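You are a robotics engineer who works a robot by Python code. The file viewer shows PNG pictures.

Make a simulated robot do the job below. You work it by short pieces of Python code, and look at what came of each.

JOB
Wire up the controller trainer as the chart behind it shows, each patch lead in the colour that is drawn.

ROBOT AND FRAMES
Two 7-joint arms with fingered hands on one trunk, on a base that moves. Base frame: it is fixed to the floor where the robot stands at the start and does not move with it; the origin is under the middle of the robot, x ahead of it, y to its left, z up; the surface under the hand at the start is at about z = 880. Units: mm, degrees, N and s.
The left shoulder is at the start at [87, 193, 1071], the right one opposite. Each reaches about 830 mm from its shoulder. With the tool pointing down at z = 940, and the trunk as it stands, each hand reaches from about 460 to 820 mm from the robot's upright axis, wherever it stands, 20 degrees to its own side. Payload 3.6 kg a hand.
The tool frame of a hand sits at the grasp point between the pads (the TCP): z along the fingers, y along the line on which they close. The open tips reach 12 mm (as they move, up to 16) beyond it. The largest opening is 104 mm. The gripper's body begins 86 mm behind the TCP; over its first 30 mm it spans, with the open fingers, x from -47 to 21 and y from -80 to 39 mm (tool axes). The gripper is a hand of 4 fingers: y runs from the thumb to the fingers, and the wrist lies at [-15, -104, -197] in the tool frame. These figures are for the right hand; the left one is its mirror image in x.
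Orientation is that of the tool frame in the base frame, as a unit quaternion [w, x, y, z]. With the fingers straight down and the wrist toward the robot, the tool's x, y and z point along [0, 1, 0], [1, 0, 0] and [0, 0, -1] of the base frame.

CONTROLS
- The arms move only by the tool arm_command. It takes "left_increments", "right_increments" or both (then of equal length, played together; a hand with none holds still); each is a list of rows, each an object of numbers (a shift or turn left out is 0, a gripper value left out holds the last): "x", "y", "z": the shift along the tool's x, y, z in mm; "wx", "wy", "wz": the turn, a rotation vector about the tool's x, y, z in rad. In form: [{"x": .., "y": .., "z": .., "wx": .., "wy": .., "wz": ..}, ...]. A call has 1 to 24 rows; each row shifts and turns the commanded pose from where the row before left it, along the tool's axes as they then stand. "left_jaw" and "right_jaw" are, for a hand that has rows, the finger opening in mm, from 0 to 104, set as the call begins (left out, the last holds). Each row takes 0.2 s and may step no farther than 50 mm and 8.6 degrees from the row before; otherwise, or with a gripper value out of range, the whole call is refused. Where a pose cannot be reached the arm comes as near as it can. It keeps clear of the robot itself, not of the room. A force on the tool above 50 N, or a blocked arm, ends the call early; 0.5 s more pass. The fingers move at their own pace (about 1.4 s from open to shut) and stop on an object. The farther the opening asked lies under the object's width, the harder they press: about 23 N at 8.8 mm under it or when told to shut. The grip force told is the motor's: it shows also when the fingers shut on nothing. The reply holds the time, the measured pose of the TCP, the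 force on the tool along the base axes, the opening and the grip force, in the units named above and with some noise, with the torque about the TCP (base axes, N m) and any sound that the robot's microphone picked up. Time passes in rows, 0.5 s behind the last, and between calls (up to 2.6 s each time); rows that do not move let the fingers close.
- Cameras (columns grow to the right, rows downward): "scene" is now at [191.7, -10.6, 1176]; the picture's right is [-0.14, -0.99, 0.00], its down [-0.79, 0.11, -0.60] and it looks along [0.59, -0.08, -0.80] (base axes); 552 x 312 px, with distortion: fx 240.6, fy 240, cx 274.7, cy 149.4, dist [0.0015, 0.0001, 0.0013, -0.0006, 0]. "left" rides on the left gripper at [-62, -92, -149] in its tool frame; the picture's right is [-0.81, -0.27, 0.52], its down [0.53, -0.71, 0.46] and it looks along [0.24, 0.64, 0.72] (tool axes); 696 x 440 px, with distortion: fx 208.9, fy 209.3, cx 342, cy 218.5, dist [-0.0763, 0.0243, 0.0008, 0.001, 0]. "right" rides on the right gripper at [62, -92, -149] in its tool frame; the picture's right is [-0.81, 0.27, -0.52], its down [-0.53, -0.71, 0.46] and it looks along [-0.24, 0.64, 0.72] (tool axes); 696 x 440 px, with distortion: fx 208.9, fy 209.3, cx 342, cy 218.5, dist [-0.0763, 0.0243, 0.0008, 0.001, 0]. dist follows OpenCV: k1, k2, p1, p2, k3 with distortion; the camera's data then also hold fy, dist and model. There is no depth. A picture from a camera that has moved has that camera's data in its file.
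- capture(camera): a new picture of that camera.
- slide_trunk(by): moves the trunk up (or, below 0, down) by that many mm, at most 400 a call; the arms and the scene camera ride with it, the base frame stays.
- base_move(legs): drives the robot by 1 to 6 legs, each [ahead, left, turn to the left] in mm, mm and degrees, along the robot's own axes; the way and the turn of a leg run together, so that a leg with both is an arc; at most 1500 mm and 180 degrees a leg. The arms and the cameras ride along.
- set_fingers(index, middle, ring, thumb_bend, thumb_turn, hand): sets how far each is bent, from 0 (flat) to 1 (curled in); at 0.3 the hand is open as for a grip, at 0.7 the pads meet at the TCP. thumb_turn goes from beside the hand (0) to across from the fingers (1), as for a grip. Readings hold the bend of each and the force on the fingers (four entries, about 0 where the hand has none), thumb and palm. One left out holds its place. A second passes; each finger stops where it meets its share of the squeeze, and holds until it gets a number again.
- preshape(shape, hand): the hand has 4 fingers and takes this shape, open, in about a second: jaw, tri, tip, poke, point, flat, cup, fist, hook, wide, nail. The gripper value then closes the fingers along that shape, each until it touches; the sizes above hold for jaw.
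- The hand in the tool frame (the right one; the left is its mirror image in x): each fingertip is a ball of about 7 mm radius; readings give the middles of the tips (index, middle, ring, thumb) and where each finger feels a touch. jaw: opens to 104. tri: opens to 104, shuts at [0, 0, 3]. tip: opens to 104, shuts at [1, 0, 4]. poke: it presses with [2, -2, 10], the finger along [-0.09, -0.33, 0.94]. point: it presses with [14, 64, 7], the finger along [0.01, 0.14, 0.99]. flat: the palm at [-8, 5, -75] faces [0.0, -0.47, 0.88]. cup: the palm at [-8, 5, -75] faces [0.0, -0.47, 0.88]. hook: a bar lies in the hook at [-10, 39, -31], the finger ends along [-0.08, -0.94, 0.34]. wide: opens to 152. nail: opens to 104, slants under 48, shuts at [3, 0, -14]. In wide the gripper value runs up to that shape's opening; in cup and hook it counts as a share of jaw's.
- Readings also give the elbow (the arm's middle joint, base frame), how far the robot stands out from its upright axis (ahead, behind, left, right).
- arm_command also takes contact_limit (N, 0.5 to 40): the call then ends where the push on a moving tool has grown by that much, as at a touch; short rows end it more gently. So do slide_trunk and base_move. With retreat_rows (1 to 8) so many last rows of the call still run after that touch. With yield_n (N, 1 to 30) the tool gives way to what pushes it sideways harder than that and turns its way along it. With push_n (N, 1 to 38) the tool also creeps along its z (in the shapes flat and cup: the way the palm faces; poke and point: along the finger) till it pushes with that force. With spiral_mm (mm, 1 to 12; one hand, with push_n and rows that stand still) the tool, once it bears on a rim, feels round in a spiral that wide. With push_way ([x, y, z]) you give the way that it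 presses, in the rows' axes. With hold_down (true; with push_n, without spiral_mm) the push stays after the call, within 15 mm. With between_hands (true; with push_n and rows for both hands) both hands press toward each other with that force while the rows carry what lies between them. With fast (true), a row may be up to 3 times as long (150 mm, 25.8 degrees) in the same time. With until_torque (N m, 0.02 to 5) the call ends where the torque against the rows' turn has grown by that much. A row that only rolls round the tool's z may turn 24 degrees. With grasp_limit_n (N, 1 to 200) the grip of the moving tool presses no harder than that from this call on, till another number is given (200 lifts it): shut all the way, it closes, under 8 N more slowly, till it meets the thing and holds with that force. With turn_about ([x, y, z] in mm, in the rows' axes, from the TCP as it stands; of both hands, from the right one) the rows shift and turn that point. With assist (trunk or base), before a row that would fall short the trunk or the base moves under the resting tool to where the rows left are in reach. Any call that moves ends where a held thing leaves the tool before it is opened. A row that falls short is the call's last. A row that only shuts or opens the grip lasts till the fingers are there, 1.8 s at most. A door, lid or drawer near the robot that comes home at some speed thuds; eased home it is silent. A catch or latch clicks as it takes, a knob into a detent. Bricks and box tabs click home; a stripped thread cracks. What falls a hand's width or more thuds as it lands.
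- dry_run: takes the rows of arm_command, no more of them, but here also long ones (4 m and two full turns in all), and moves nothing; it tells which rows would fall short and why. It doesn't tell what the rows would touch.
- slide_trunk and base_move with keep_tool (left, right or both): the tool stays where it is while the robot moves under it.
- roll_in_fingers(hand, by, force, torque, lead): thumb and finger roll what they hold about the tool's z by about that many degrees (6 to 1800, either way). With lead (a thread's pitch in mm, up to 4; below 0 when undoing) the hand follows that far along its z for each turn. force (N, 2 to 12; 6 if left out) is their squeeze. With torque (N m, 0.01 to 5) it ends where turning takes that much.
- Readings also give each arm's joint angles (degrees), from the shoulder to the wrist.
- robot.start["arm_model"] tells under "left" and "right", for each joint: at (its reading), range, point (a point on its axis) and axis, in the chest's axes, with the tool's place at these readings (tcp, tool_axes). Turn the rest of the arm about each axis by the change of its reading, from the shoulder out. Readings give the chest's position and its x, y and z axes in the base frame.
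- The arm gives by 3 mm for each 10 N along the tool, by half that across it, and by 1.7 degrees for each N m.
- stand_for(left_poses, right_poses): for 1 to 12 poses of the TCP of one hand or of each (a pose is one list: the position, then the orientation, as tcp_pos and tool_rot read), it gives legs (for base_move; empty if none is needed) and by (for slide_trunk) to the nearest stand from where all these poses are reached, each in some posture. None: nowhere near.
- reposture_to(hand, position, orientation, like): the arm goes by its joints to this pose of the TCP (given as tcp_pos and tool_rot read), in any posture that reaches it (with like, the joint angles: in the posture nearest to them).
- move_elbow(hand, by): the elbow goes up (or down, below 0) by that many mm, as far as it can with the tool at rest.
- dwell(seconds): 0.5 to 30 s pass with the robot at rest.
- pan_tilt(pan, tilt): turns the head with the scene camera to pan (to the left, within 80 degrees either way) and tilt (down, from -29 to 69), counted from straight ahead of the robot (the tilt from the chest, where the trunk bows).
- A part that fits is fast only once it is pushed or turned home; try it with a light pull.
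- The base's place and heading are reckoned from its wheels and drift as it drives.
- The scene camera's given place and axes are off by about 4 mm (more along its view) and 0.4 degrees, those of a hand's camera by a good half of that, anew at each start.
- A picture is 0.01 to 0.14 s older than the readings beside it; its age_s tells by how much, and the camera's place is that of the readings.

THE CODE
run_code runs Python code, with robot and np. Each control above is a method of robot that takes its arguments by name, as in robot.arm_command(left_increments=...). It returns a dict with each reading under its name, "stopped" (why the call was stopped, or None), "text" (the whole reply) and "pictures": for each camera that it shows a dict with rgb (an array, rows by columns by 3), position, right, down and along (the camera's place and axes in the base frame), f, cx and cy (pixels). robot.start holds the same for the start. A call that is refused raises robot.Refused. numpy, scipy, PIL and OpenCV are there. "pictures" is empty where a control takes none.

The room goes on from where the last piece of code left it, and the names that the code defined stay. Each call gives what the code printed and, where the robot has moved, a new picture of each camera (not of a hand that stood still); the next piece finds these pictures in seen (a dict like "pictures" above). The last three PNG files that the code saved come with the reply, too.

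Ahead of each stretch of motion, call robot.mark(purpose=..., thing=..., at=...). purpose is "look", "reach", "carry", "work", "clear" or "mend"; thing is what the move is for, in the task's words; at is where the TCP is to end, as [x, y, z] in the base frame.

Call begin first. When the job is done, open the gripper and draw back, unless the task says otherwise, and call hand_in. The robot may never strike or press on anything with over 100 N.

Request:
begin()

```text
The code runs in /workdir/runs/start0.
time: 0.0
left_tcp_pos: [581.1, 35.5, 1098.8]
left_tool_rot: [0.0, 0.707, 0.707, 0.0]
left_ft_force: [0.3, 0.2, 0.5]
left_wrist_torque: [0.03, 0.01, 0.01]
left_gripper_width: 103.9
left_grasp_force: 0.1
left_shape: jaw
left_bend: [0.3, 0.3, 0.3, 0.3, 0.97]
left_finger forces: [0.1, 0.1, 0.0, 0.1, 0.1, 0.0]
left_fingertips: [[-6.3, 57.8, 3.3], [11.0, 58.9, 4.3], [27.3, 60.3, -0.4], [0.3, -59.0, 1.4]]
left_joint angles: [126.3, 14.3, -48.0, 88.3, 51.1, -115.2, 52.0]
left_elbow: [393.5, 247.1, 1100.8]
right_tcp_pos: [428.3, -390.3, 1080.4]
right_tool_rot: [0.001, 0.706, 0.708, 0.0]
right_ft_force: [0.1, -0.7, 0.6]
right_wrist_torque: [0.02, -0.02, 0.02]
right_gripper_width: 103.7
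right_grasp_force: 0.1
right_shape: jaw
right_bend: [0.3, 0.3, 0.3, 0.3, 0.97]
right_finger forces: [0.0, 0.0, 0.0, 0.1, 0.1, 0.0]
right_fingertips: [[5.7, 57.5, 2.4], [-10.4, 59.2, 4.1], [-28.4, 59.5, -0.3], [-0.1, -59.5, 2.7]]
right_joint angles: [37.1, 93.9, 36.0, 113.1, 93.7, -90.4, 25.4]
right_elbow: [110.8, -501.3, 1111.1]
trunk travel left (down, up): [-300.0, 236.0]
robot x, y, heading: [-3.5, 1.3, -0.0]
stands out: [657.0, 284.0, 323.0, 567.0]
chest position: [70.2, -0.2, 1082.1]
chest axes: [[0.8266, 0.0, -0.5628], [0.0, 1.0, 0.0], [0.5628, 0.0, 0.8266]]
head pan, tilt: [-8.2, 53.4]
at 0 s; pictures: scene, right, left
```

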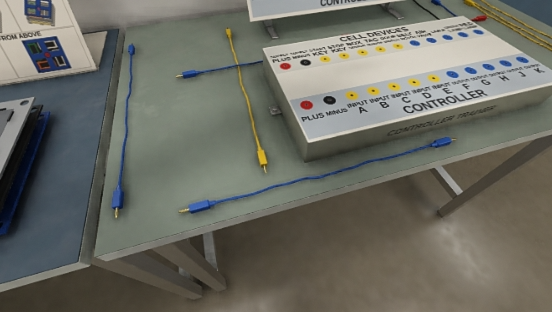

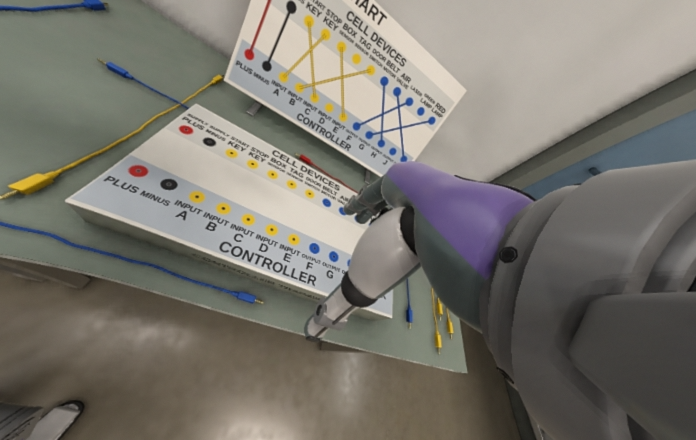

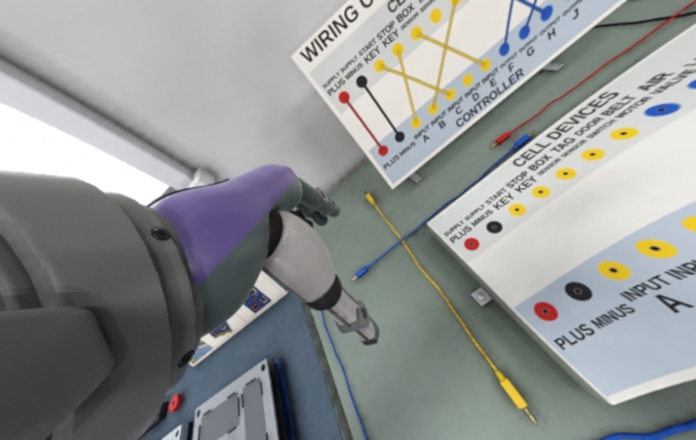

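```python
import numpy as np, cv2, os
from PIL import Image
print(os.getcwd())
S=robot.start
print(S.keys())
for k,p in S['pictures'].items():
    print(k,{a:(b if a!='rgb' else b.shape) for a,b in p.items()})
print(S['arm_model'])
def save(p,name,sc=2,box=None):
    im=p['rgb'] if isinstance(p,dict) else p
    if box is not None:
        x0,y0,x1,y1=box; im=im[y0:y1,x0:x1]
    im=cv2.resize(np.ascontiguousarray(im),None,fx=sc,fy=sc,interpolation=cv2.INTER_CUBIC)
    Image.fromarray(im).save(name)
save(S['pictures']['scene'],'a.png',3)
save(S['pictures']['right'],'b.png',4,(200,0,480,200))
save(S['pictures']['left'],'c.png',3,(280,0,696,220))
```

```text
/workdir/runs/start0
dict_keys(['stopped', 'text', 'time', 'left_tcp_pos', 'left_tool_rot', 'left_ft_force', 'left_wrist_torque', 'left_gripper_width', 'left_grasp_force', 'left_shape', 'left_bend', 'left_finger forces', 'left_fingertips', 'left_joint angles', 'left_elbow', 'right_tcp_pos', 'right_tool_rot', 'right_ft_force', 'right_wrist_torque', 'right_gripper_width', 'right_grasp_force', 'right_shape', 'right_bend', 'right_finger forces', 'right_fingertips', 'right_joint angles', 'right_elbow', 'trunk travel left (down, up)', 'robot x, y, heading', 'stands out', 'chest position', 'chest axes', 'head pan, tilt', 'pictures', 'arm_model'])
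scene {'position': array([ 191.7,  -10.6, 1176. ]), 'right': array([-0.1419, -0.9899,  0.    ]), 'down': array([-0.7948,  0.114 , -0.5961]), 'along': array([ 0.5901, -0.0846, -0.8029]), 'f': 240.6, 'cx': 274.7, 'cy': 149.4, 'fy': 240.0, 'dist': array([ 0.0015,  0.0001,  0.0013, -0.0006,  0.    ]), 'model': 'radial', 'age_s': 0.047, 'rgb': (312, 552, 3)}
right {'position': array([ 336.2, -328.8, 1230. ]), 'right': array([ 0.2742, -0.8107,  0.5172]), 'down': array([-0.7136, -0.5321, -0.4556]), 'along': array([ 0.6446, -0.2442, -0.7245]), 'f': 208.9, 'cx': 342.0, 'cy': 218.5, 'fy': 209.3, 'dist': array([-0.0763,  0.0243,  0.0008,  0.001 ,  0.    ]), 'model': 'radial', 'age_s': 0.03, 'rgb': (440, 696, 3)}
left {'position': array([ 487.3,  -23.3, 1247.8]), 'right': array([-0.2753, -0.8109, -0.5164]), 'down': array([-0.7138,  0.5323, -0.4551]), 'along': array([ 0.6439,  0.2433, -0.7254]), 'f': 208.9, 'cx': 342.0, 'cy': 218.5, 'fy': 209.3, 'dist': array([-0.0763,  0.0243,  0.0008,  0.001 ,  0.    ]), 'model': 'radial', 'age_s': 0.035, 'rgb': (440, 696, 3)}
{'left': {'at': [126.25, 14.34, -48.05, 88.26, 51.08, -115.17, 51.95], 'range': [[-66.0, 170.0], [-23.0, 147.0], [-147.0, 147.0], [2.0, 144.0], [-164.0, 164.0], [-115.0, 115.0], [-172.0, 172.0]], 'point': [[20.0, 124.6, 0.0], [20.0, 192.6, 0.0], [93.1, 215.8, 53.6], [256.6, 248.9, 197.7], [259.0, 191.0, 275.1], [215.3, 51.5, 405.3], [267.4, 51.5, 387.6]], 'axis': [[0.0, -1.0, 0.0], [-0.5914, 0.0, 0.8064], [-0.7813, -0.2476, -0.5729], [0.5733, -0.6477, -0.5018], [0.223, 0.7127, -0.6651], [-0.2532, -0.6165, -0.7455], [-0.9468, -0.0002, 0.3217]], 'slides': [False, False, False, False, False, False, False], 'tcp': [412.7, 36.5, 301.0], 'tool_axes': [[-0.0003, 1.0, -0.0002], [0.8268, 0.0003, 0.5625], [0.5625, 0.0, -0.8268]]}, 'right':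 {'at': [37.14, 93.95, 35.99, 113.09, 93.69, -90.4, 25.4], 'range': [[-66.0, 170.0], [-23.0, 147.0], [-147.0, 147.0], [2.0, 144.0], [-164.0, 164.0], [-115.0, 115.0], [-172.0, 172.0]], 'point': [[20.0, -124.6, 0.0], [20.0, -192.6, 0.0], [16.1, -286.0, 5.1], [15.5, -502.7, 45.0], [43.9, -489.5, 136.5], [99.5, -405.6, 304.4], [151.6, -405.6, 286.8]], 'axis': [[0.0, -1.0, 0.0], [-0.7972, 0.0, -0.6037], [-0.0416, -0.9976, 0.0549], [-0.9558, 0.0557, 0.2887], [0.2841, 0.4285, 0.8577], [0.1373, -0.9035, 0.4059], [0.9469, -0.0005, -0.3214]], 'slides': [False, False, False, False, False, False, False], 'tcp': [296.9, -390.7, 200.2], 'tool_axes': [[0.0006, 1.0, 0.0002], [0.8266, -0.0006, 0.5628], [0.5628, -0.0001, -0.8266]]}}
at 0 s; pictures: a.png, b.png, c.png
```

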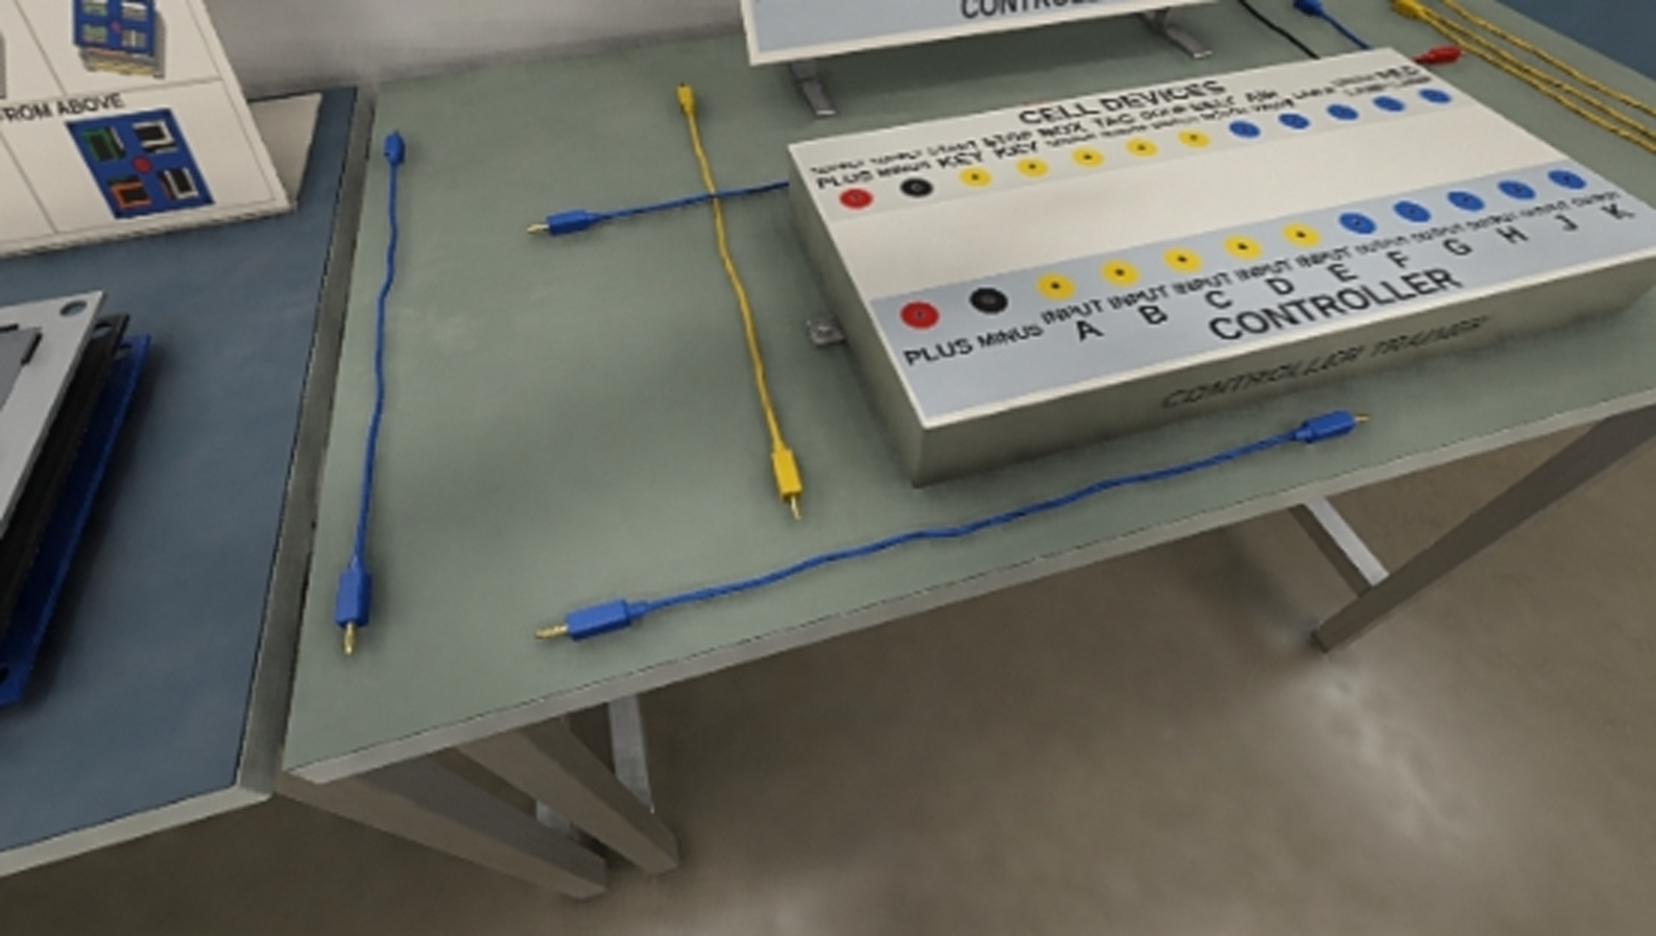

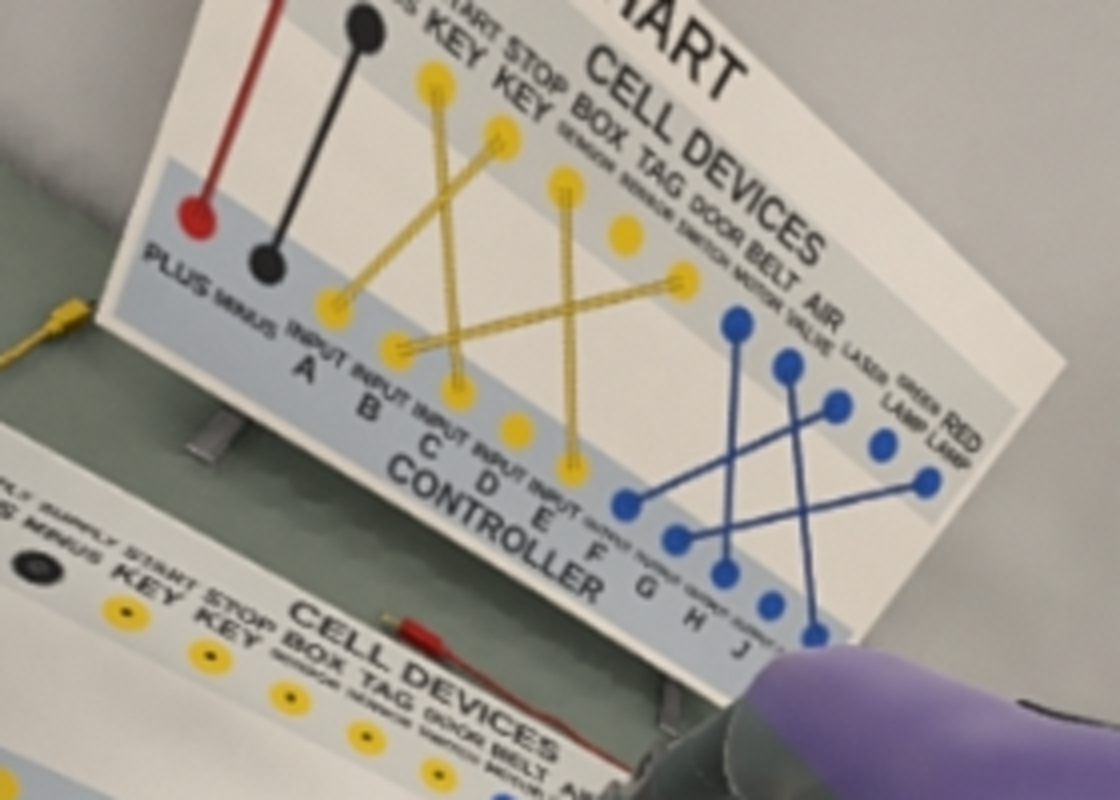

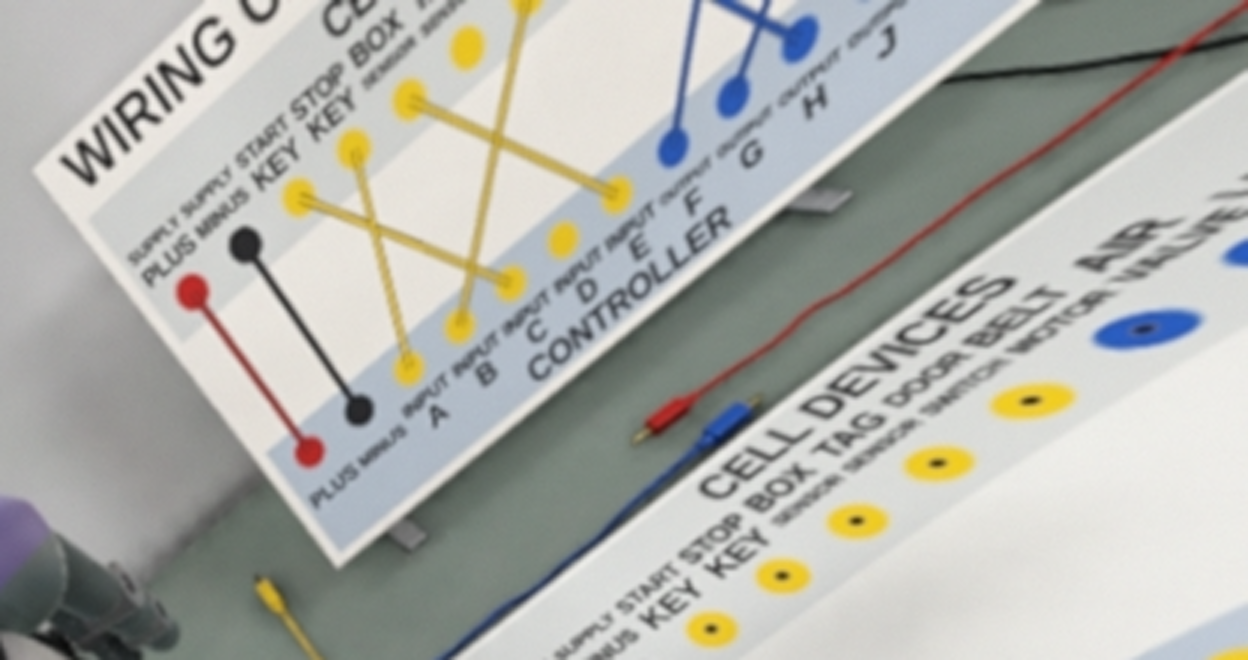

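```python
robot.mark(purpose="look", thing="chart and patch leads", at=list(S['right_tcp_pos']))
r=robot.pan_tilt(pan=-32, tilt=33)
print(r['text'])
P1=r['pictures']
print(P1.keys())
c=robot.capture(camera='scene'); print(c.keys())
p=c['pictures']['scene']; sc1=p
print({a:(b if a!='rgb' else b.shape) for a,b in p.items()})
save(p,'a.png',3)
```

```text
time: 1.3
left_tcp_pos: [581.1, 35.5, 1098.8]
left_tool_rot: [0.0, 0.707, 0.707, 0.0]
left_ft_force: [-0.6, 0.1, -0.2]
left_wrist_torque: [0.02, -0.03, 0.01]
left_gripper_width: 103.9
left_grasp_force: 0.1
left_shape: jaw
left_bend: [0.3, 0.3, 0.3, 0.3, 0.97]
left_finger forces: [0.0, 0.0, 0.0, 0.0, 0.0, 0.0]
left_fingertips: [[-6.3, 57.8, 3.3], [11.0, 58.9, 4.3], [27.3, 60.3, -0.4], [0.3, -59.0, 1.4]]
left_joint angles: [126.3, 14.3, -48.0, 88.3, 51.1, -115.2, 51.9]
left_elbow: [393.5, 247.1, 1100.8]
right_tcp_pos: [428.3, -390.3, 1080.4]
right_tool_rot: [0.001, 0.706, 0.708, 0.0]
right_ft_force: [-0.3, 0.1, 0.2]
right_wrist_torque: [0.01, 0.0, -0.02]
right_gripper_width: 103.7
right_grasp_force: 0.1
right_shape: jaw
right_bend: [0.3, 0.3, 0.3, 0.3, 0.97]
right_finger forces: [0.1, 0.0, 0.0, 0.0, 0.1, 0.0]
right_fingertips: [[5.7, 57.5, 2.4], [-10.4, 59.2, 4.1], [-28.4, 59.5, -0.3], [-0.1, -59.5, 2.7]]
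right_joint angles: [37.1, 94.0, 36.0, 113.1, 93.7, -90.4, 25.4]
right_elbow: [110.8, -501.3, 1111.1]
trunk travel left (down, up): [-300.0, 236.0]
robot x, y, heading: [-3.5, 1.3, -0.0]
stands out: [657.0, 284.0, 323.0, 567.0]
chest position: [70.2, -0.2, 1082.1]
chest axes: [[0.8266, 0.0, -0.5628], [0.0, 1.0, 0.0], [0.5628, 0.0, 0.8266]]
head pan, tilt: [-32.0, 33.1]
dict_keys([])
dict_keys(['stopped', 'text', 'taken', 'pictures'])
{'position': array([ 194.4,  -47.8, 1205.5]), 'right': array([-0.5302, -0.8479,  0.    ]), 'down': array([-0.4628,  0.2894, -0.8379]), 'along': array([ 0.7104, -0.4443, -0.5459]), 'f': 240.6, 'cx': 274.7, 'cy': 149.4, 'fy': 240.0, 'dist': array([ 0.0015,  0.0001,  0.0013, -0.0006,  0.    ]), 'model': 'radial', 'age_s': 0.03, 'rgb': (312, 552, 3)}
at 1 s; pictures: scene, a.png
```

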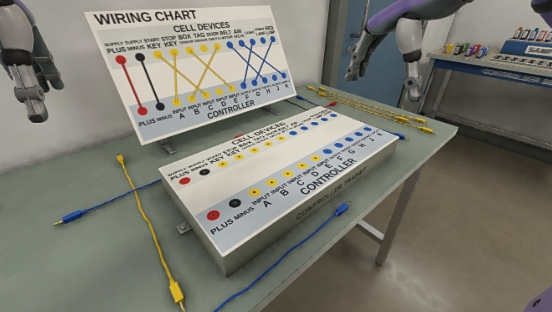

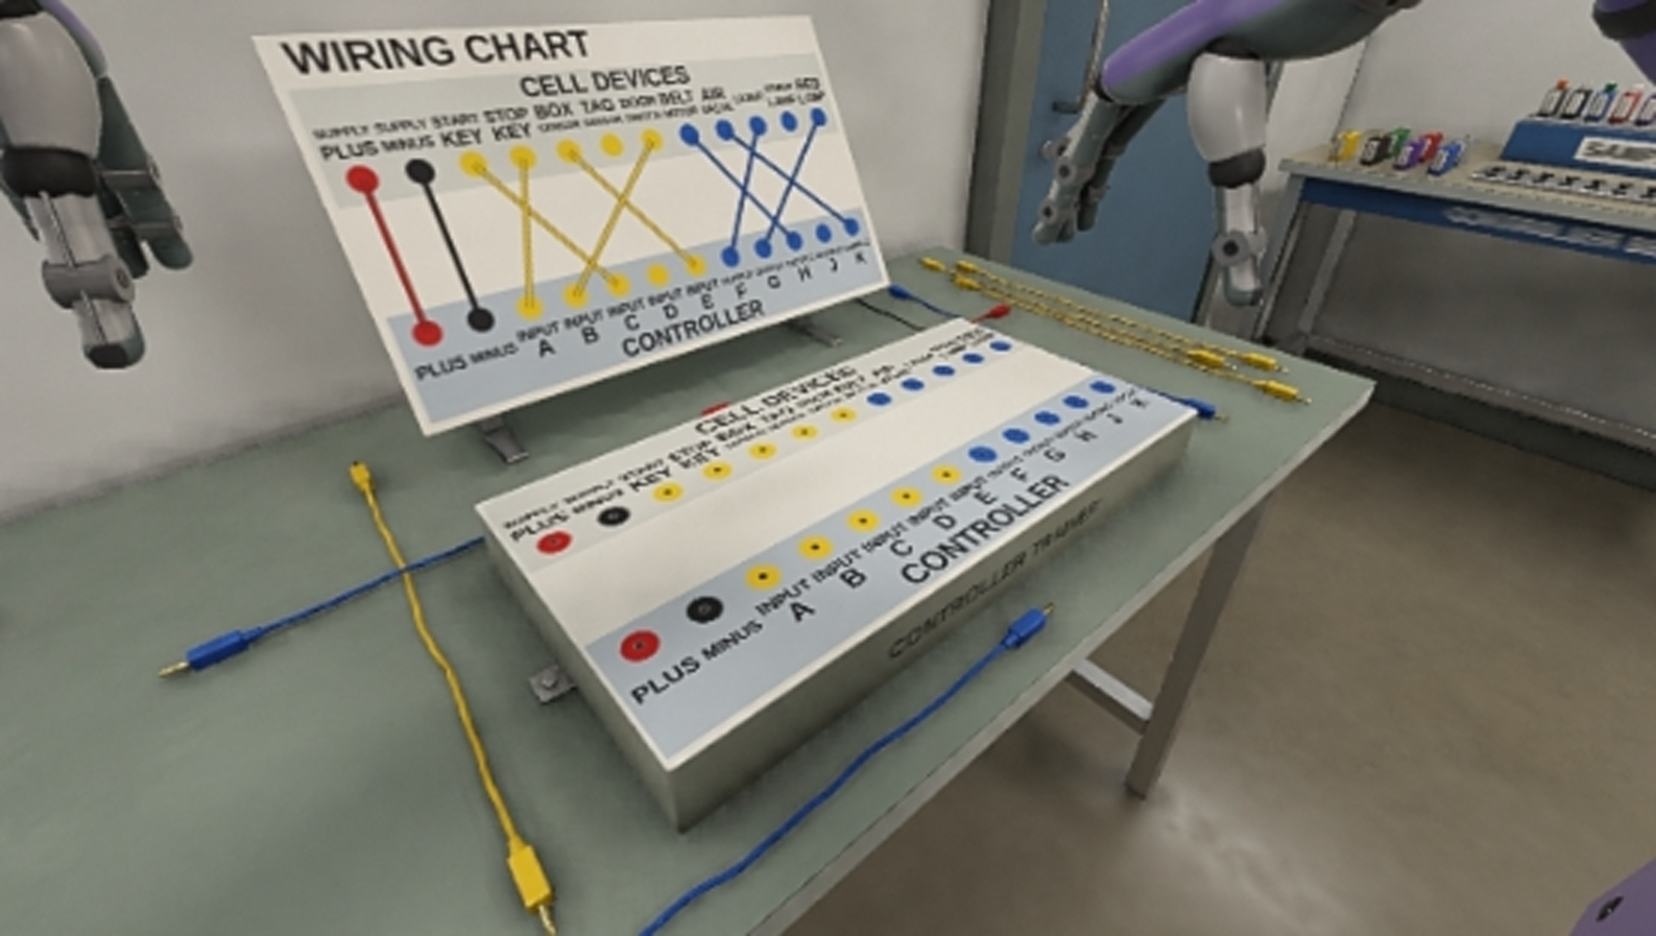

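```python
from scipy.spatial.transform import Rotation as Rot
from scipy.optimize import least_squares
np.set_printoptions(precision=2,suppress=True,linewidth=160)
def KD(p):
    return np.array([[p['f'],0,p['cx']],[0,p.get('fy',p['f']),p['cy']],[0,0,1.]]), np.array(p['dist'],float)
def Rc(p): return np.array([p['right'],p['down'],p['along']],float)
def proj(p,X):
    X=np.atleast_2d(np.array(X,float)); c=(X-p['position'])@Rc(p).T
    x=c[:,0]/c[:,2]; y=c[:,1]/c[:,2]; k1,k2,p1,p2,k3=p['dist']; r2=x*x+y*y
    rad=1+k1*r2+k2*r2*r2+k3*r2**3
    xd=x*rad+2*p1*x*y+p2*(r2+2*x*x); yd=y*rad+p1*(r2+2*y*y)+2*p2*x*y
    uv=np.stack([p['f']*xd+p['cx'],p['fy']*yd+p['cy']],1)
    uv[c[:,2]<=1]=-1e4
    return uv
def ray(p,uv):
    K,D=KD(p); 
    n=cv2.undistortPointsIter(np.array(uv,float).reshape(-1,1,2),K,D,None,None,(cv2.TERM_CRITERIA_COUNT|cv2.TERM_CRITERIA_EPS,100,1e-10)).reshape(-1,2)
    d=np.c_[n,np.ones(len(n))]@Rc(p); return d/np.linalg.norm(d,axis=1,keepdims=True)
def onz(p,uv,z):
    d=ray(p,uv); t=(z-p['position'][2])/d[:,2]; return p['position']+d*t[:,None]
def tri(obs):
    A=np.zeros((3,3)); b=np.zeros(3)
    for p,uv in obs:
        d=ray(p,uv)[0]; M=np.eye(3)-np.outer(d,d); A+=M; b+=M@p['position']
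    X=np.linalg.solve(A,b)
    return X,[np.round(proj(p,X)[0]-np.array(uv),1) for p,uv in obs]
def ortho(p,z,xr,yr,s=1.0,grid=50):
    xs=np.arange(xr[1],xr[0],-1/s); ys=np.arange(yr[1],yr[0],-1/s)
    Y,X=np.meshgrid(ys,xs); W=np.stack([X.ravel(),Y.ravel(),np.full(X.size,z)],1)
    uv=proj(p,W).astype(np.float32)
    im=cv2.remap(np.ascontiguousarray(p['rgb']),uv[:,0].reshape(X.shape),uv[:,1].reshape(X.shape),cv2.INTER_CUBIC)
    if grid:
        for x in np.arange(np.ceil(xr[0]/grid)*grid,xr[1],grid):
            v=int((xr[1]-x)*s); cv2.line(im,(0,v),(8,v),(255,255,255),1); cv2.putText(im,str(int(x)),(10,v+4),0,0.4,(255,255,255),1)
            for y in np.arange(np.ceil(yr[0]/grid)*grid,yr[1],grid):
                u=int((yr[1]-y)*s); cv2.drawMarker(im,(u,v),(255,0,255),cv2.MARKER_CROSS,5,1)
        for y in np.arange(np.ceil(yr[0]/grid)*grid,yr[1],grid):
            u=int((yr[1]-y)*s); cv2.putText(im,str(int(y)),(u-14,12),0,0.4,(255,255,255),1)
    return im
s0=S['pictures']['scene']; r0=S['pictures']['right']; l0=S['pictures']['left']
# bottom plus, top plus, bottom A, top start
print(tri([(s0,(306.3,104.7)),(r0,(138.5,171)),(l0,(545,311.5)),(sc1,(212.8,215.2))]))
print(tri([(s0,(285,65.7)),(r0,(186,130)),(l0,(471.5,244)),(sc1,(184.3,180.5))]))
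print(tri([(s0,(351.5,95.2)),(r0,(197.5,196.5)),(l0,(614,270.5)),(sc1,(254,191.7))]))
print(tri([(s0,(324.7,58.7)),(r0,(231.3,152.8)),(l0,(516.8,209.3)),(sc1,(222.3,163.7))]))
print('E',tri([(s0,(433.2,77.8)),(r0,(293.5,240)),(sc1,(315,157.8))]))
print('door',tri([(s0,(397.5,45.7)),(r0,(309.3,193.5)),(l0,(623.3,133.3)),(sc1,(280.7,138))]))
print('plug yellow',tri([(s0,(262,156.5)),(r0,(32,183)),(l0,(511,391)),(sc1,(176,291))]))
print('plug blue',tri([(s0,(189,73.7)),(r0,(118,70)),(l0,(362,272)),(sc1,(72,216.3))]))
im=np.vstack([ortho(s0,884,(250,950),(-800,350),1.0),ortho(sc1,884,(250,950),(-800,350),1.0)]); Image.fromarray(im).save('a.png')
im=np.vstack([ortho(l0,884,(250,950),(-800,350),1.0),ortho(r0,884,(250,950),(-800,350),1.0)]); Image.fromarray(im).save('b.png')
```

```text
(array([ 495.45, -109.46,  882.71]), [array([-0.5,  0.6]), array([-1.6,  0.4]), array([ 0.3, -1.9]), array([-0.1, -0.5])])
(array([613.99, -92.21, 882.99]), [array([-0.1,  0.6]), array([-1.2, -0.1]), array([-0.1, -1.4]), array([ 0.3, -0.3])])
(array([ 508.11, -196.75,  883.51]), [array([-0.2,  0.3]), array([-1.5,  0.6]), array([-0.3, -2.4]), array([-0. , -0.2])])
(array([ 626.69, -179.05,  883.63]), [array([-0.1,  0.4]), array([-0.8,  0.4]), array([ 0. , -1.2]), array([-0.1, -0.2])])
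E (array([ 533.84, -371.06,  883.59]), [array([0.1, 0.6]), array([ 0. , -0.4]), array([ 0.1, -0.2])])
door (array([ 651.11, -352.12,  884.33]), [array([-0.1,  0.5]), array([-0.6,  0.1]), array([ 0.6, -1.6]), array([ 0. , -0.1])])
plug yellow (array([431.1 , -21.63, 831.75]), [array([-0.6,  0.7]), array([-1.5, -0.3]), array([ 0.9, -1.3]), array([-0.2, -0.5])])
plug blue (array([693.15, 119.53, 829.12]), [array([0.3, 0.4]), array([-1.3,  0.3]), array([-0.7, -0.6]), array([ 0.6, -0.7])])
at 1 s; pictures: a.png, b.png
```

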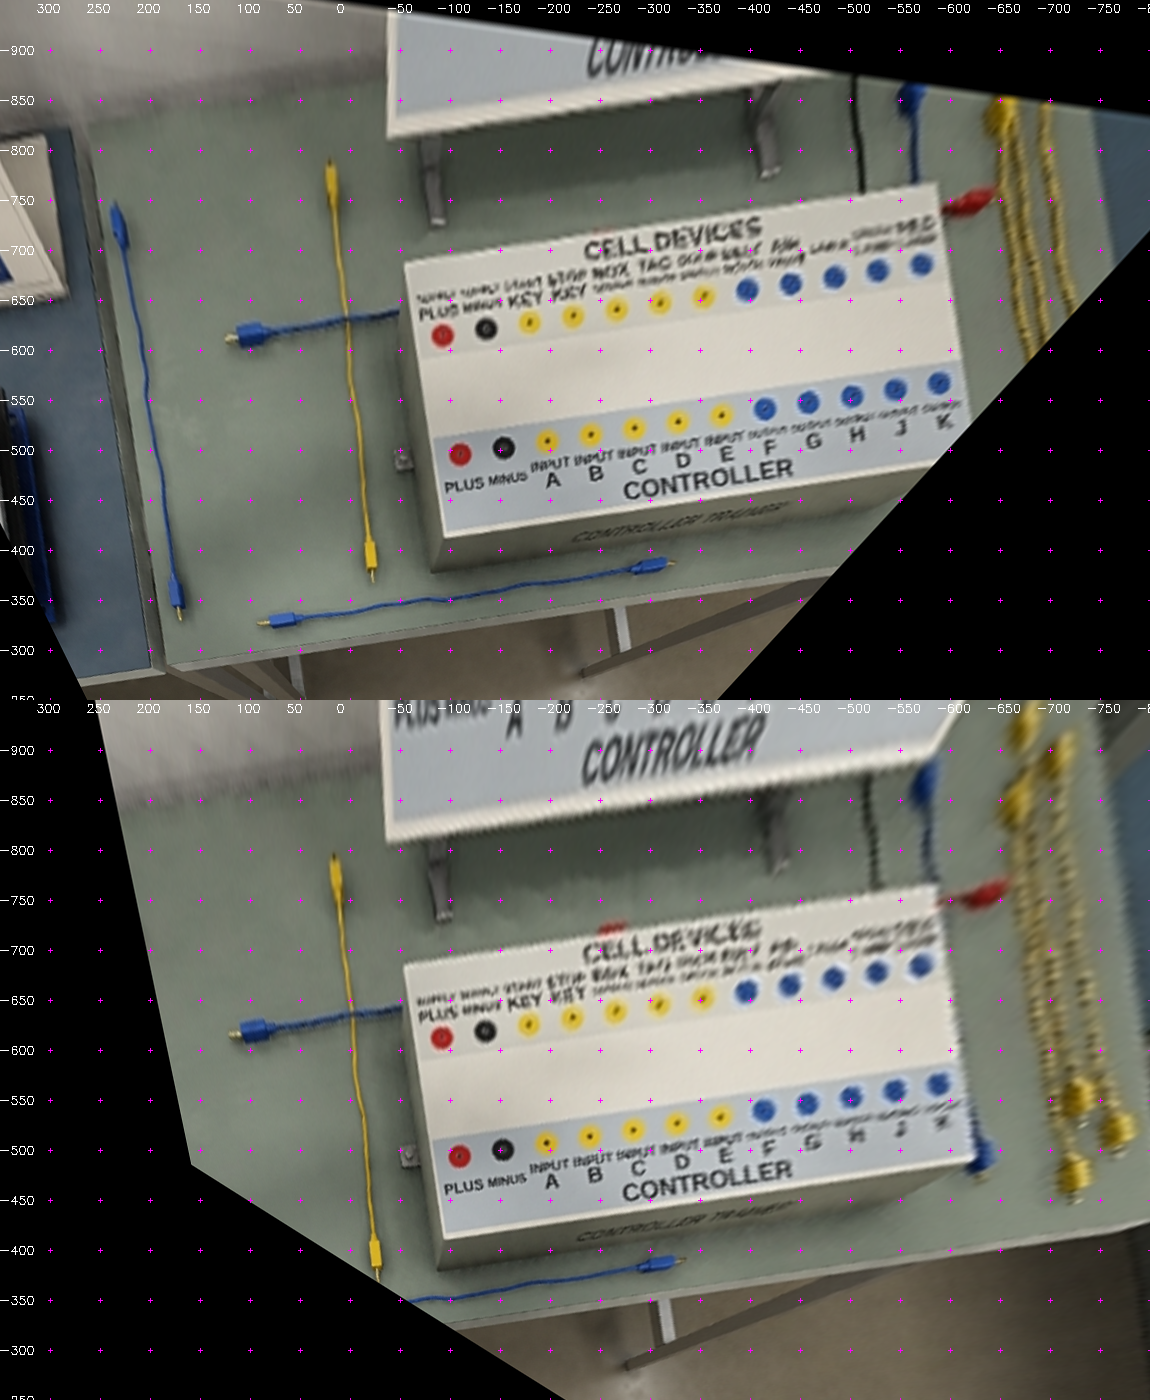

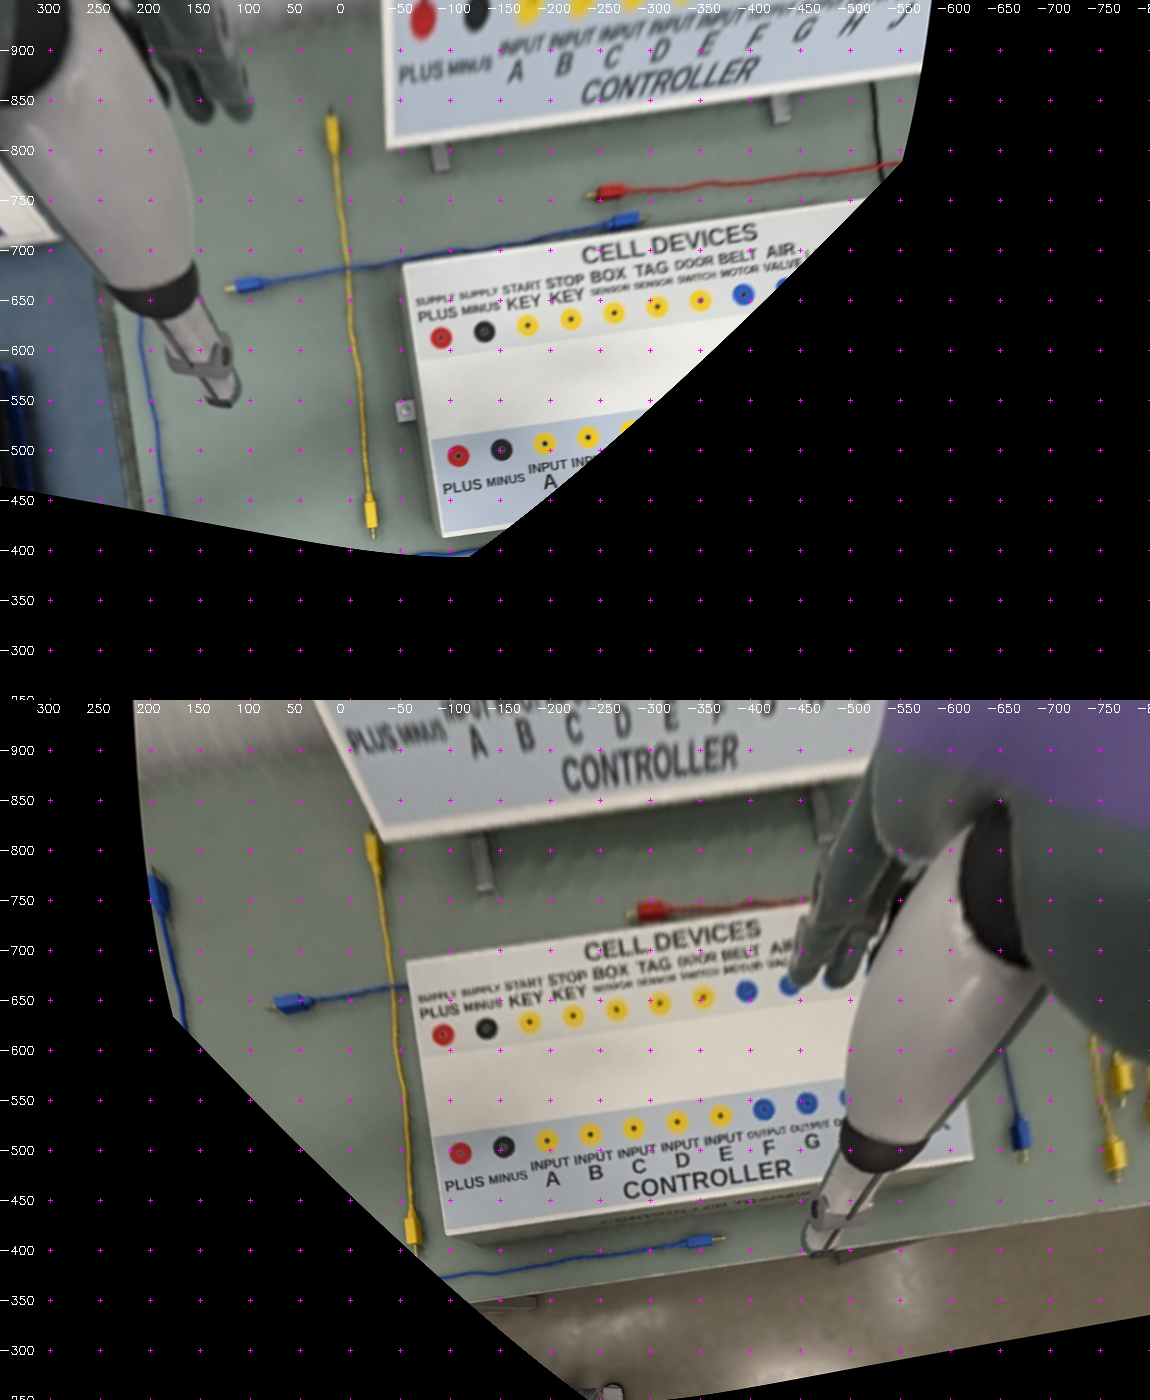

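```python
im=np.vstack([ortho(s0,830,(250,1100),(-950,350),0.9),ortho(sc1,830,(250,1100),(-950,350),0.9)]); Image.fromarray(im).save('a.png')
im=np.vstack([ortho(l0,830,(250,1100),(-950,350),0.9),ortho(r0,830,(250,1100),(-950,350),0.9)]); Image.fromarray(im).save('b.png')
save(s0,'c.png',8,(165,130,290,225))
```

```text
at 1 s; pictures: a.png, b.png, c.png
```

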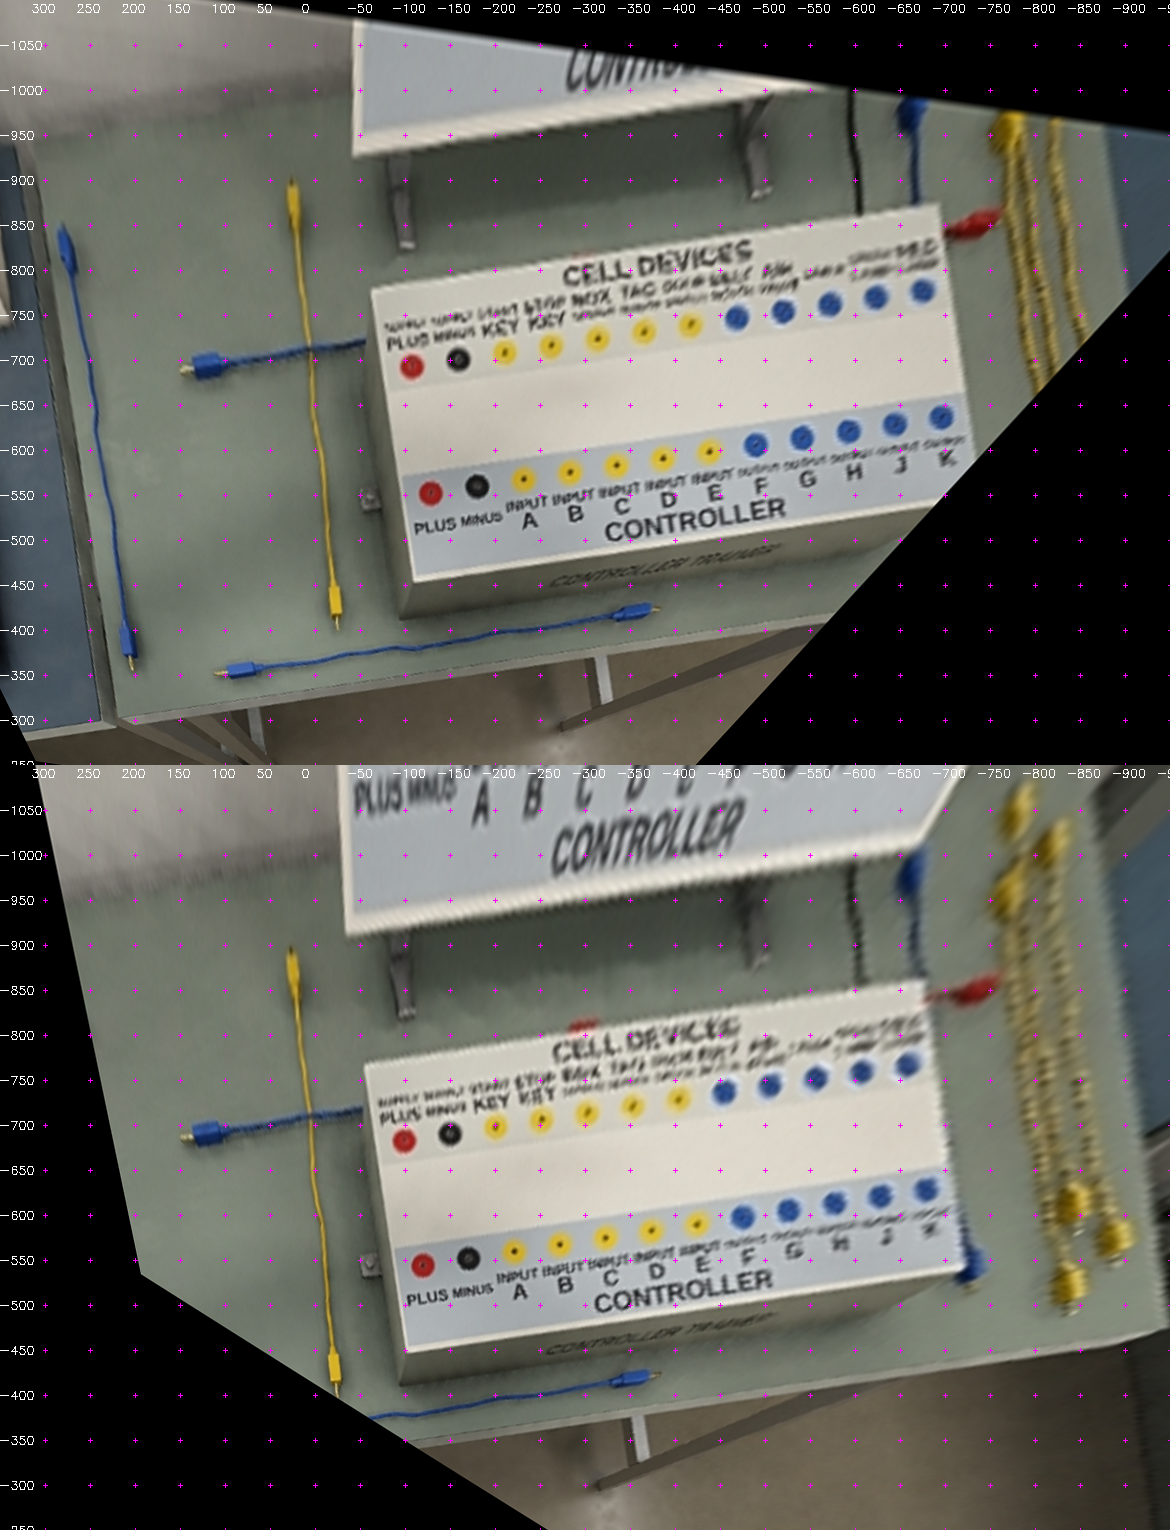

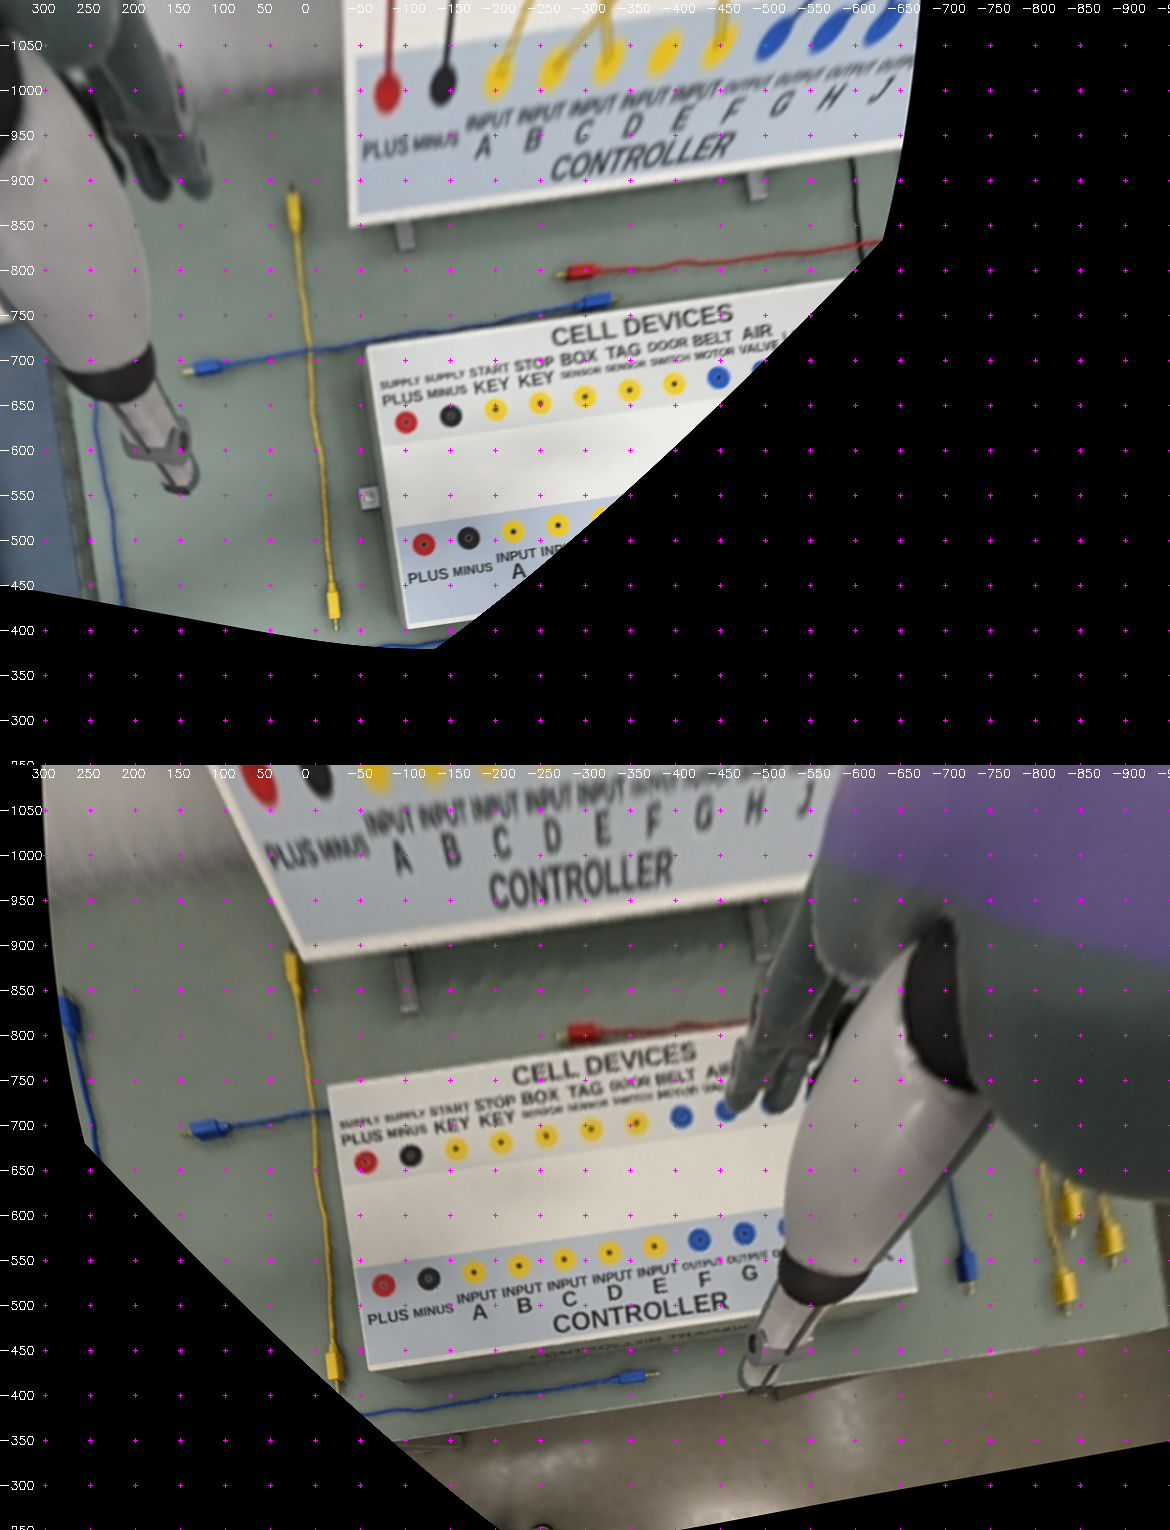

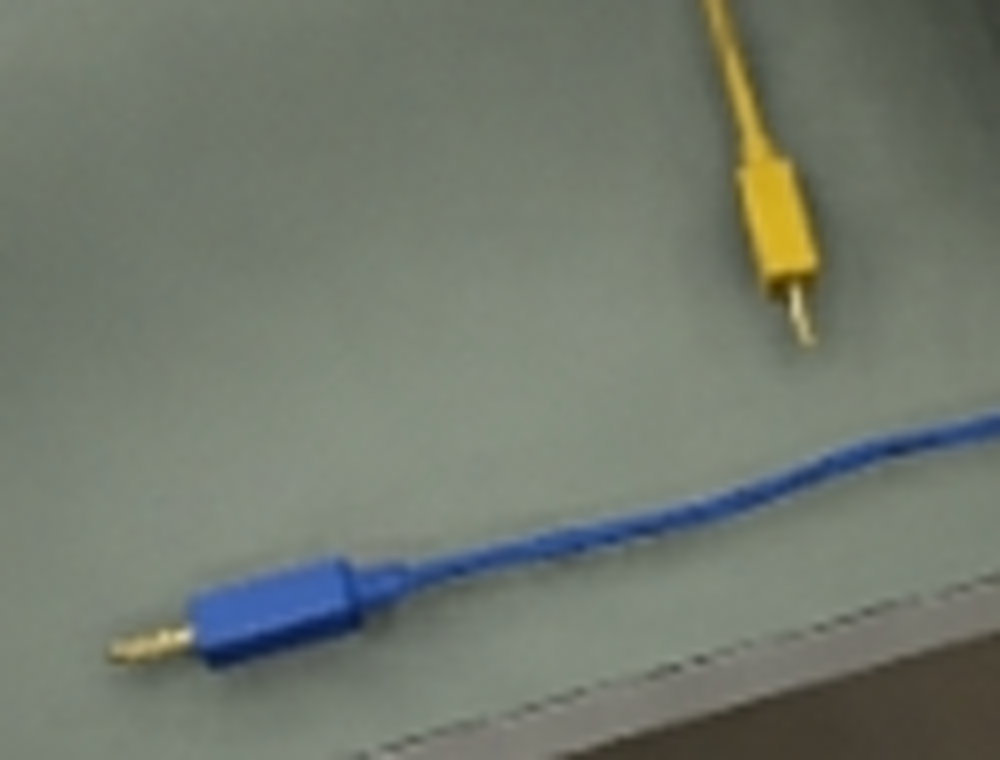

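```python
AM=S['arm_model']
def rodr(ax,ang):
    return Rot.from_rotvec(np.array(ax)/np.linalg.norm(ax)*ang).as_matrix()
def _rod(a,t):
    K=np.array([[0,-a[2],a[1]],[a[2],0,-a[0]],[-a[1],a[0],0]]); return np.eye(3)+np.sin(t)*K+(1-np.cos(t))*K@K
AX={h:np.array(AM[h]['axis'])/np.linalg.norm(AM[h]['axis'],axis=1,keepdims=True) for h in AM}
PT={h:np.array(AM[h]['point']) for h in AM}
def fk(h,q):
    m=AM[h]; R=np.eye(3); t=np.zeros(3); pts=[];axs=[]
    for i in range(7):
        pts.append(R@PT[h][i]+t); axs.append(R@AX[h][i])
        Ri=_rod(AX[h][i],np.radians(q[i]-m['at'][i])); ti=PT[h][i]-Ri@PT[h][i]
        t=R@ti+t; R=R@Ri
    return R@np.array(m['tcp'])+t, R@np.array(m['tool_axes']).T, np.array(pts), np.array(axs)
def chest(r): return np.array(r['chest position']), np.array(r['chest axes']).T
def q2R(q): return Rot.from_quat([q[1],q[2],q[3],q[0]]).as_matrix()
def R2q(R):
    q=Rot.from_matrix(R).as_quat(); return [float(q[3]),float(q[0]),float(q[1]),float(q[2])]
def ik(h,p,R,ch,q0,it=60,margin=3,pref=None):
    cp,cR=ch; pt=cR.T@(np.array(p)-cp); Rt=cR.T@R
    rg=np.array(AM[h]['range']); lo=rg[:,0]+margin; hi=rg[:,1]-margin; q=np.clip(np.array(q0,float),lo,hi)
    for k in range(it):
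        P,RR,pts,axs=fk(h,q)
        e=np.r_[(pt-P)/300,Rot.from_matrix(Rt@RR.T).as_rotvec()]
        if np.linalg.norm(e)<1e-3: break
        J=np.vstack([np.cross(axs,P-pts).T/300,axs.T])
        act=np.ones(7,bool)
        for _ in range(3):
            Ja=J*act; dq=Ja.T@np.linalg.solve(Ja@Ja.T+2e-3*np.eye(6),e)
            bad=((q<=lo+1e-6)&(dq<0))|((q>=hi-1e-6)&(dq>0))
            if not bad.any(): break
            act&=~bad
        dq=np.degrees(dq); m=np.abs(dq).max()
        if m>20: dq*=20/m
        q=np.clip(q+dq,lo,hi)
    P,RR,pts,axs=fk(h,q)
    return q,np.linalg.norm(pt-P),np.degrees(np.linalg.norm(Rot.from_matrix(Rt@RR.T).as_rotvec())),pts@cR.T+cp
for h in ['left','right']:
    P,RR,pts,axs=fk(h,S[h+'_joint angles']); cp,cR=chest(S); print(cR@P+cp,'\n',pts@cR.T+cp)
    print('tool frame pts',(pts-P)@RR)
print('chart BL',tri([(s0,(250,21.3)),(r0,(224,80.5)),(l0,(392.7,189.3)),(sc1,(141.7,144.8))]))
print('chart TL',tri([(l0,(290.7,56.3)),(sc1,(84.2,11.8))]))
print('chart TR',tri([(r0,(466.5,90.3)),(sc1,(270,5))]))
a=cv2.resize(s0['rgb'][45:85,215:260],None,fx=10,fy=10,interpolation=cv2.INTER_CUBIC)
b=cv2.resize(l0['rgb'][220:260,380:425],None,fx=10,fy=10,interpolation=cv2.INTER_CUBIC)
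c=cv2.resize(l0['rgb'][0:40,651:696],None,fx=10,fy=10,interpolation=cv2.INTER_CUBIC)
Image.fromarray(np.hstack([a,b,c])).save('a.png')
```

```text
[ 580.39   35.89 1099.31] 
 [[  86.73  124.4  1070.84]
 [  86.73  192.4  1070.84]
 [ 177.34  215.54 1074.09]
 [ 393.58  248.5  1101.39]
 [ 438.95  190.59 1164.13]
 [ 475.73   51.13 1296.5 ]
 [ 508.88   51.07 1252.58]]
tool frame pts [[  88.45 -493.69   28.08]
 [ 156.45 -493.71   28.01]
 [ 179.6  -403.11   24.8 ]
 [ 212.58 -186.85   -2.4 ]
 [ 154.61 -141.43  -65.06]
 [  15.04 -104.54 -197.27]
 [  15.03  -71.42 -153.33]]
[ 428.27 -390.81 1080.12] 
 [[  86.73 -124.8  1070.84]
 [  86.73 -192.8  1070.84]
 [  86.39 -286.21 1077.17]
 [ 108.38 -502.93 1110.29]
 [ 183.38 -489.76 1169.91]
 [ 323.87 -405.92 1277.4 ]
 [ 357.01 -405.87 1233.51]]
tool frame pts [[ 265.9  -341.62    9.69]
 [ 197.9  -341.6     9.64]
 [ 104.5  -341.92    3.23]
 [-112.2  -319.88  -30.07]
 [ -98.96 -244.92  -89.72]
 [ -15.   -104.52 -197.23]
 [ -14.97  -71.36 -153.36]]
chart BL (array([800.29, -37.4 , 888.23]), [array([0.4, 0.6]), array([-1.1, -0.1]), array([-0.5, -1.3]), array([0.2, 0.1])])
chart TL (array([ 931.87,  -16.26, 1171.19]), [array([0., 0.]), array([0., 0.])])
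chart TR (array([1028.  , -550.22, 1170.99]), [array([ 0.1, -0.1]), array([0. , 0.2])])
at 1 s; pictures: a.png
```

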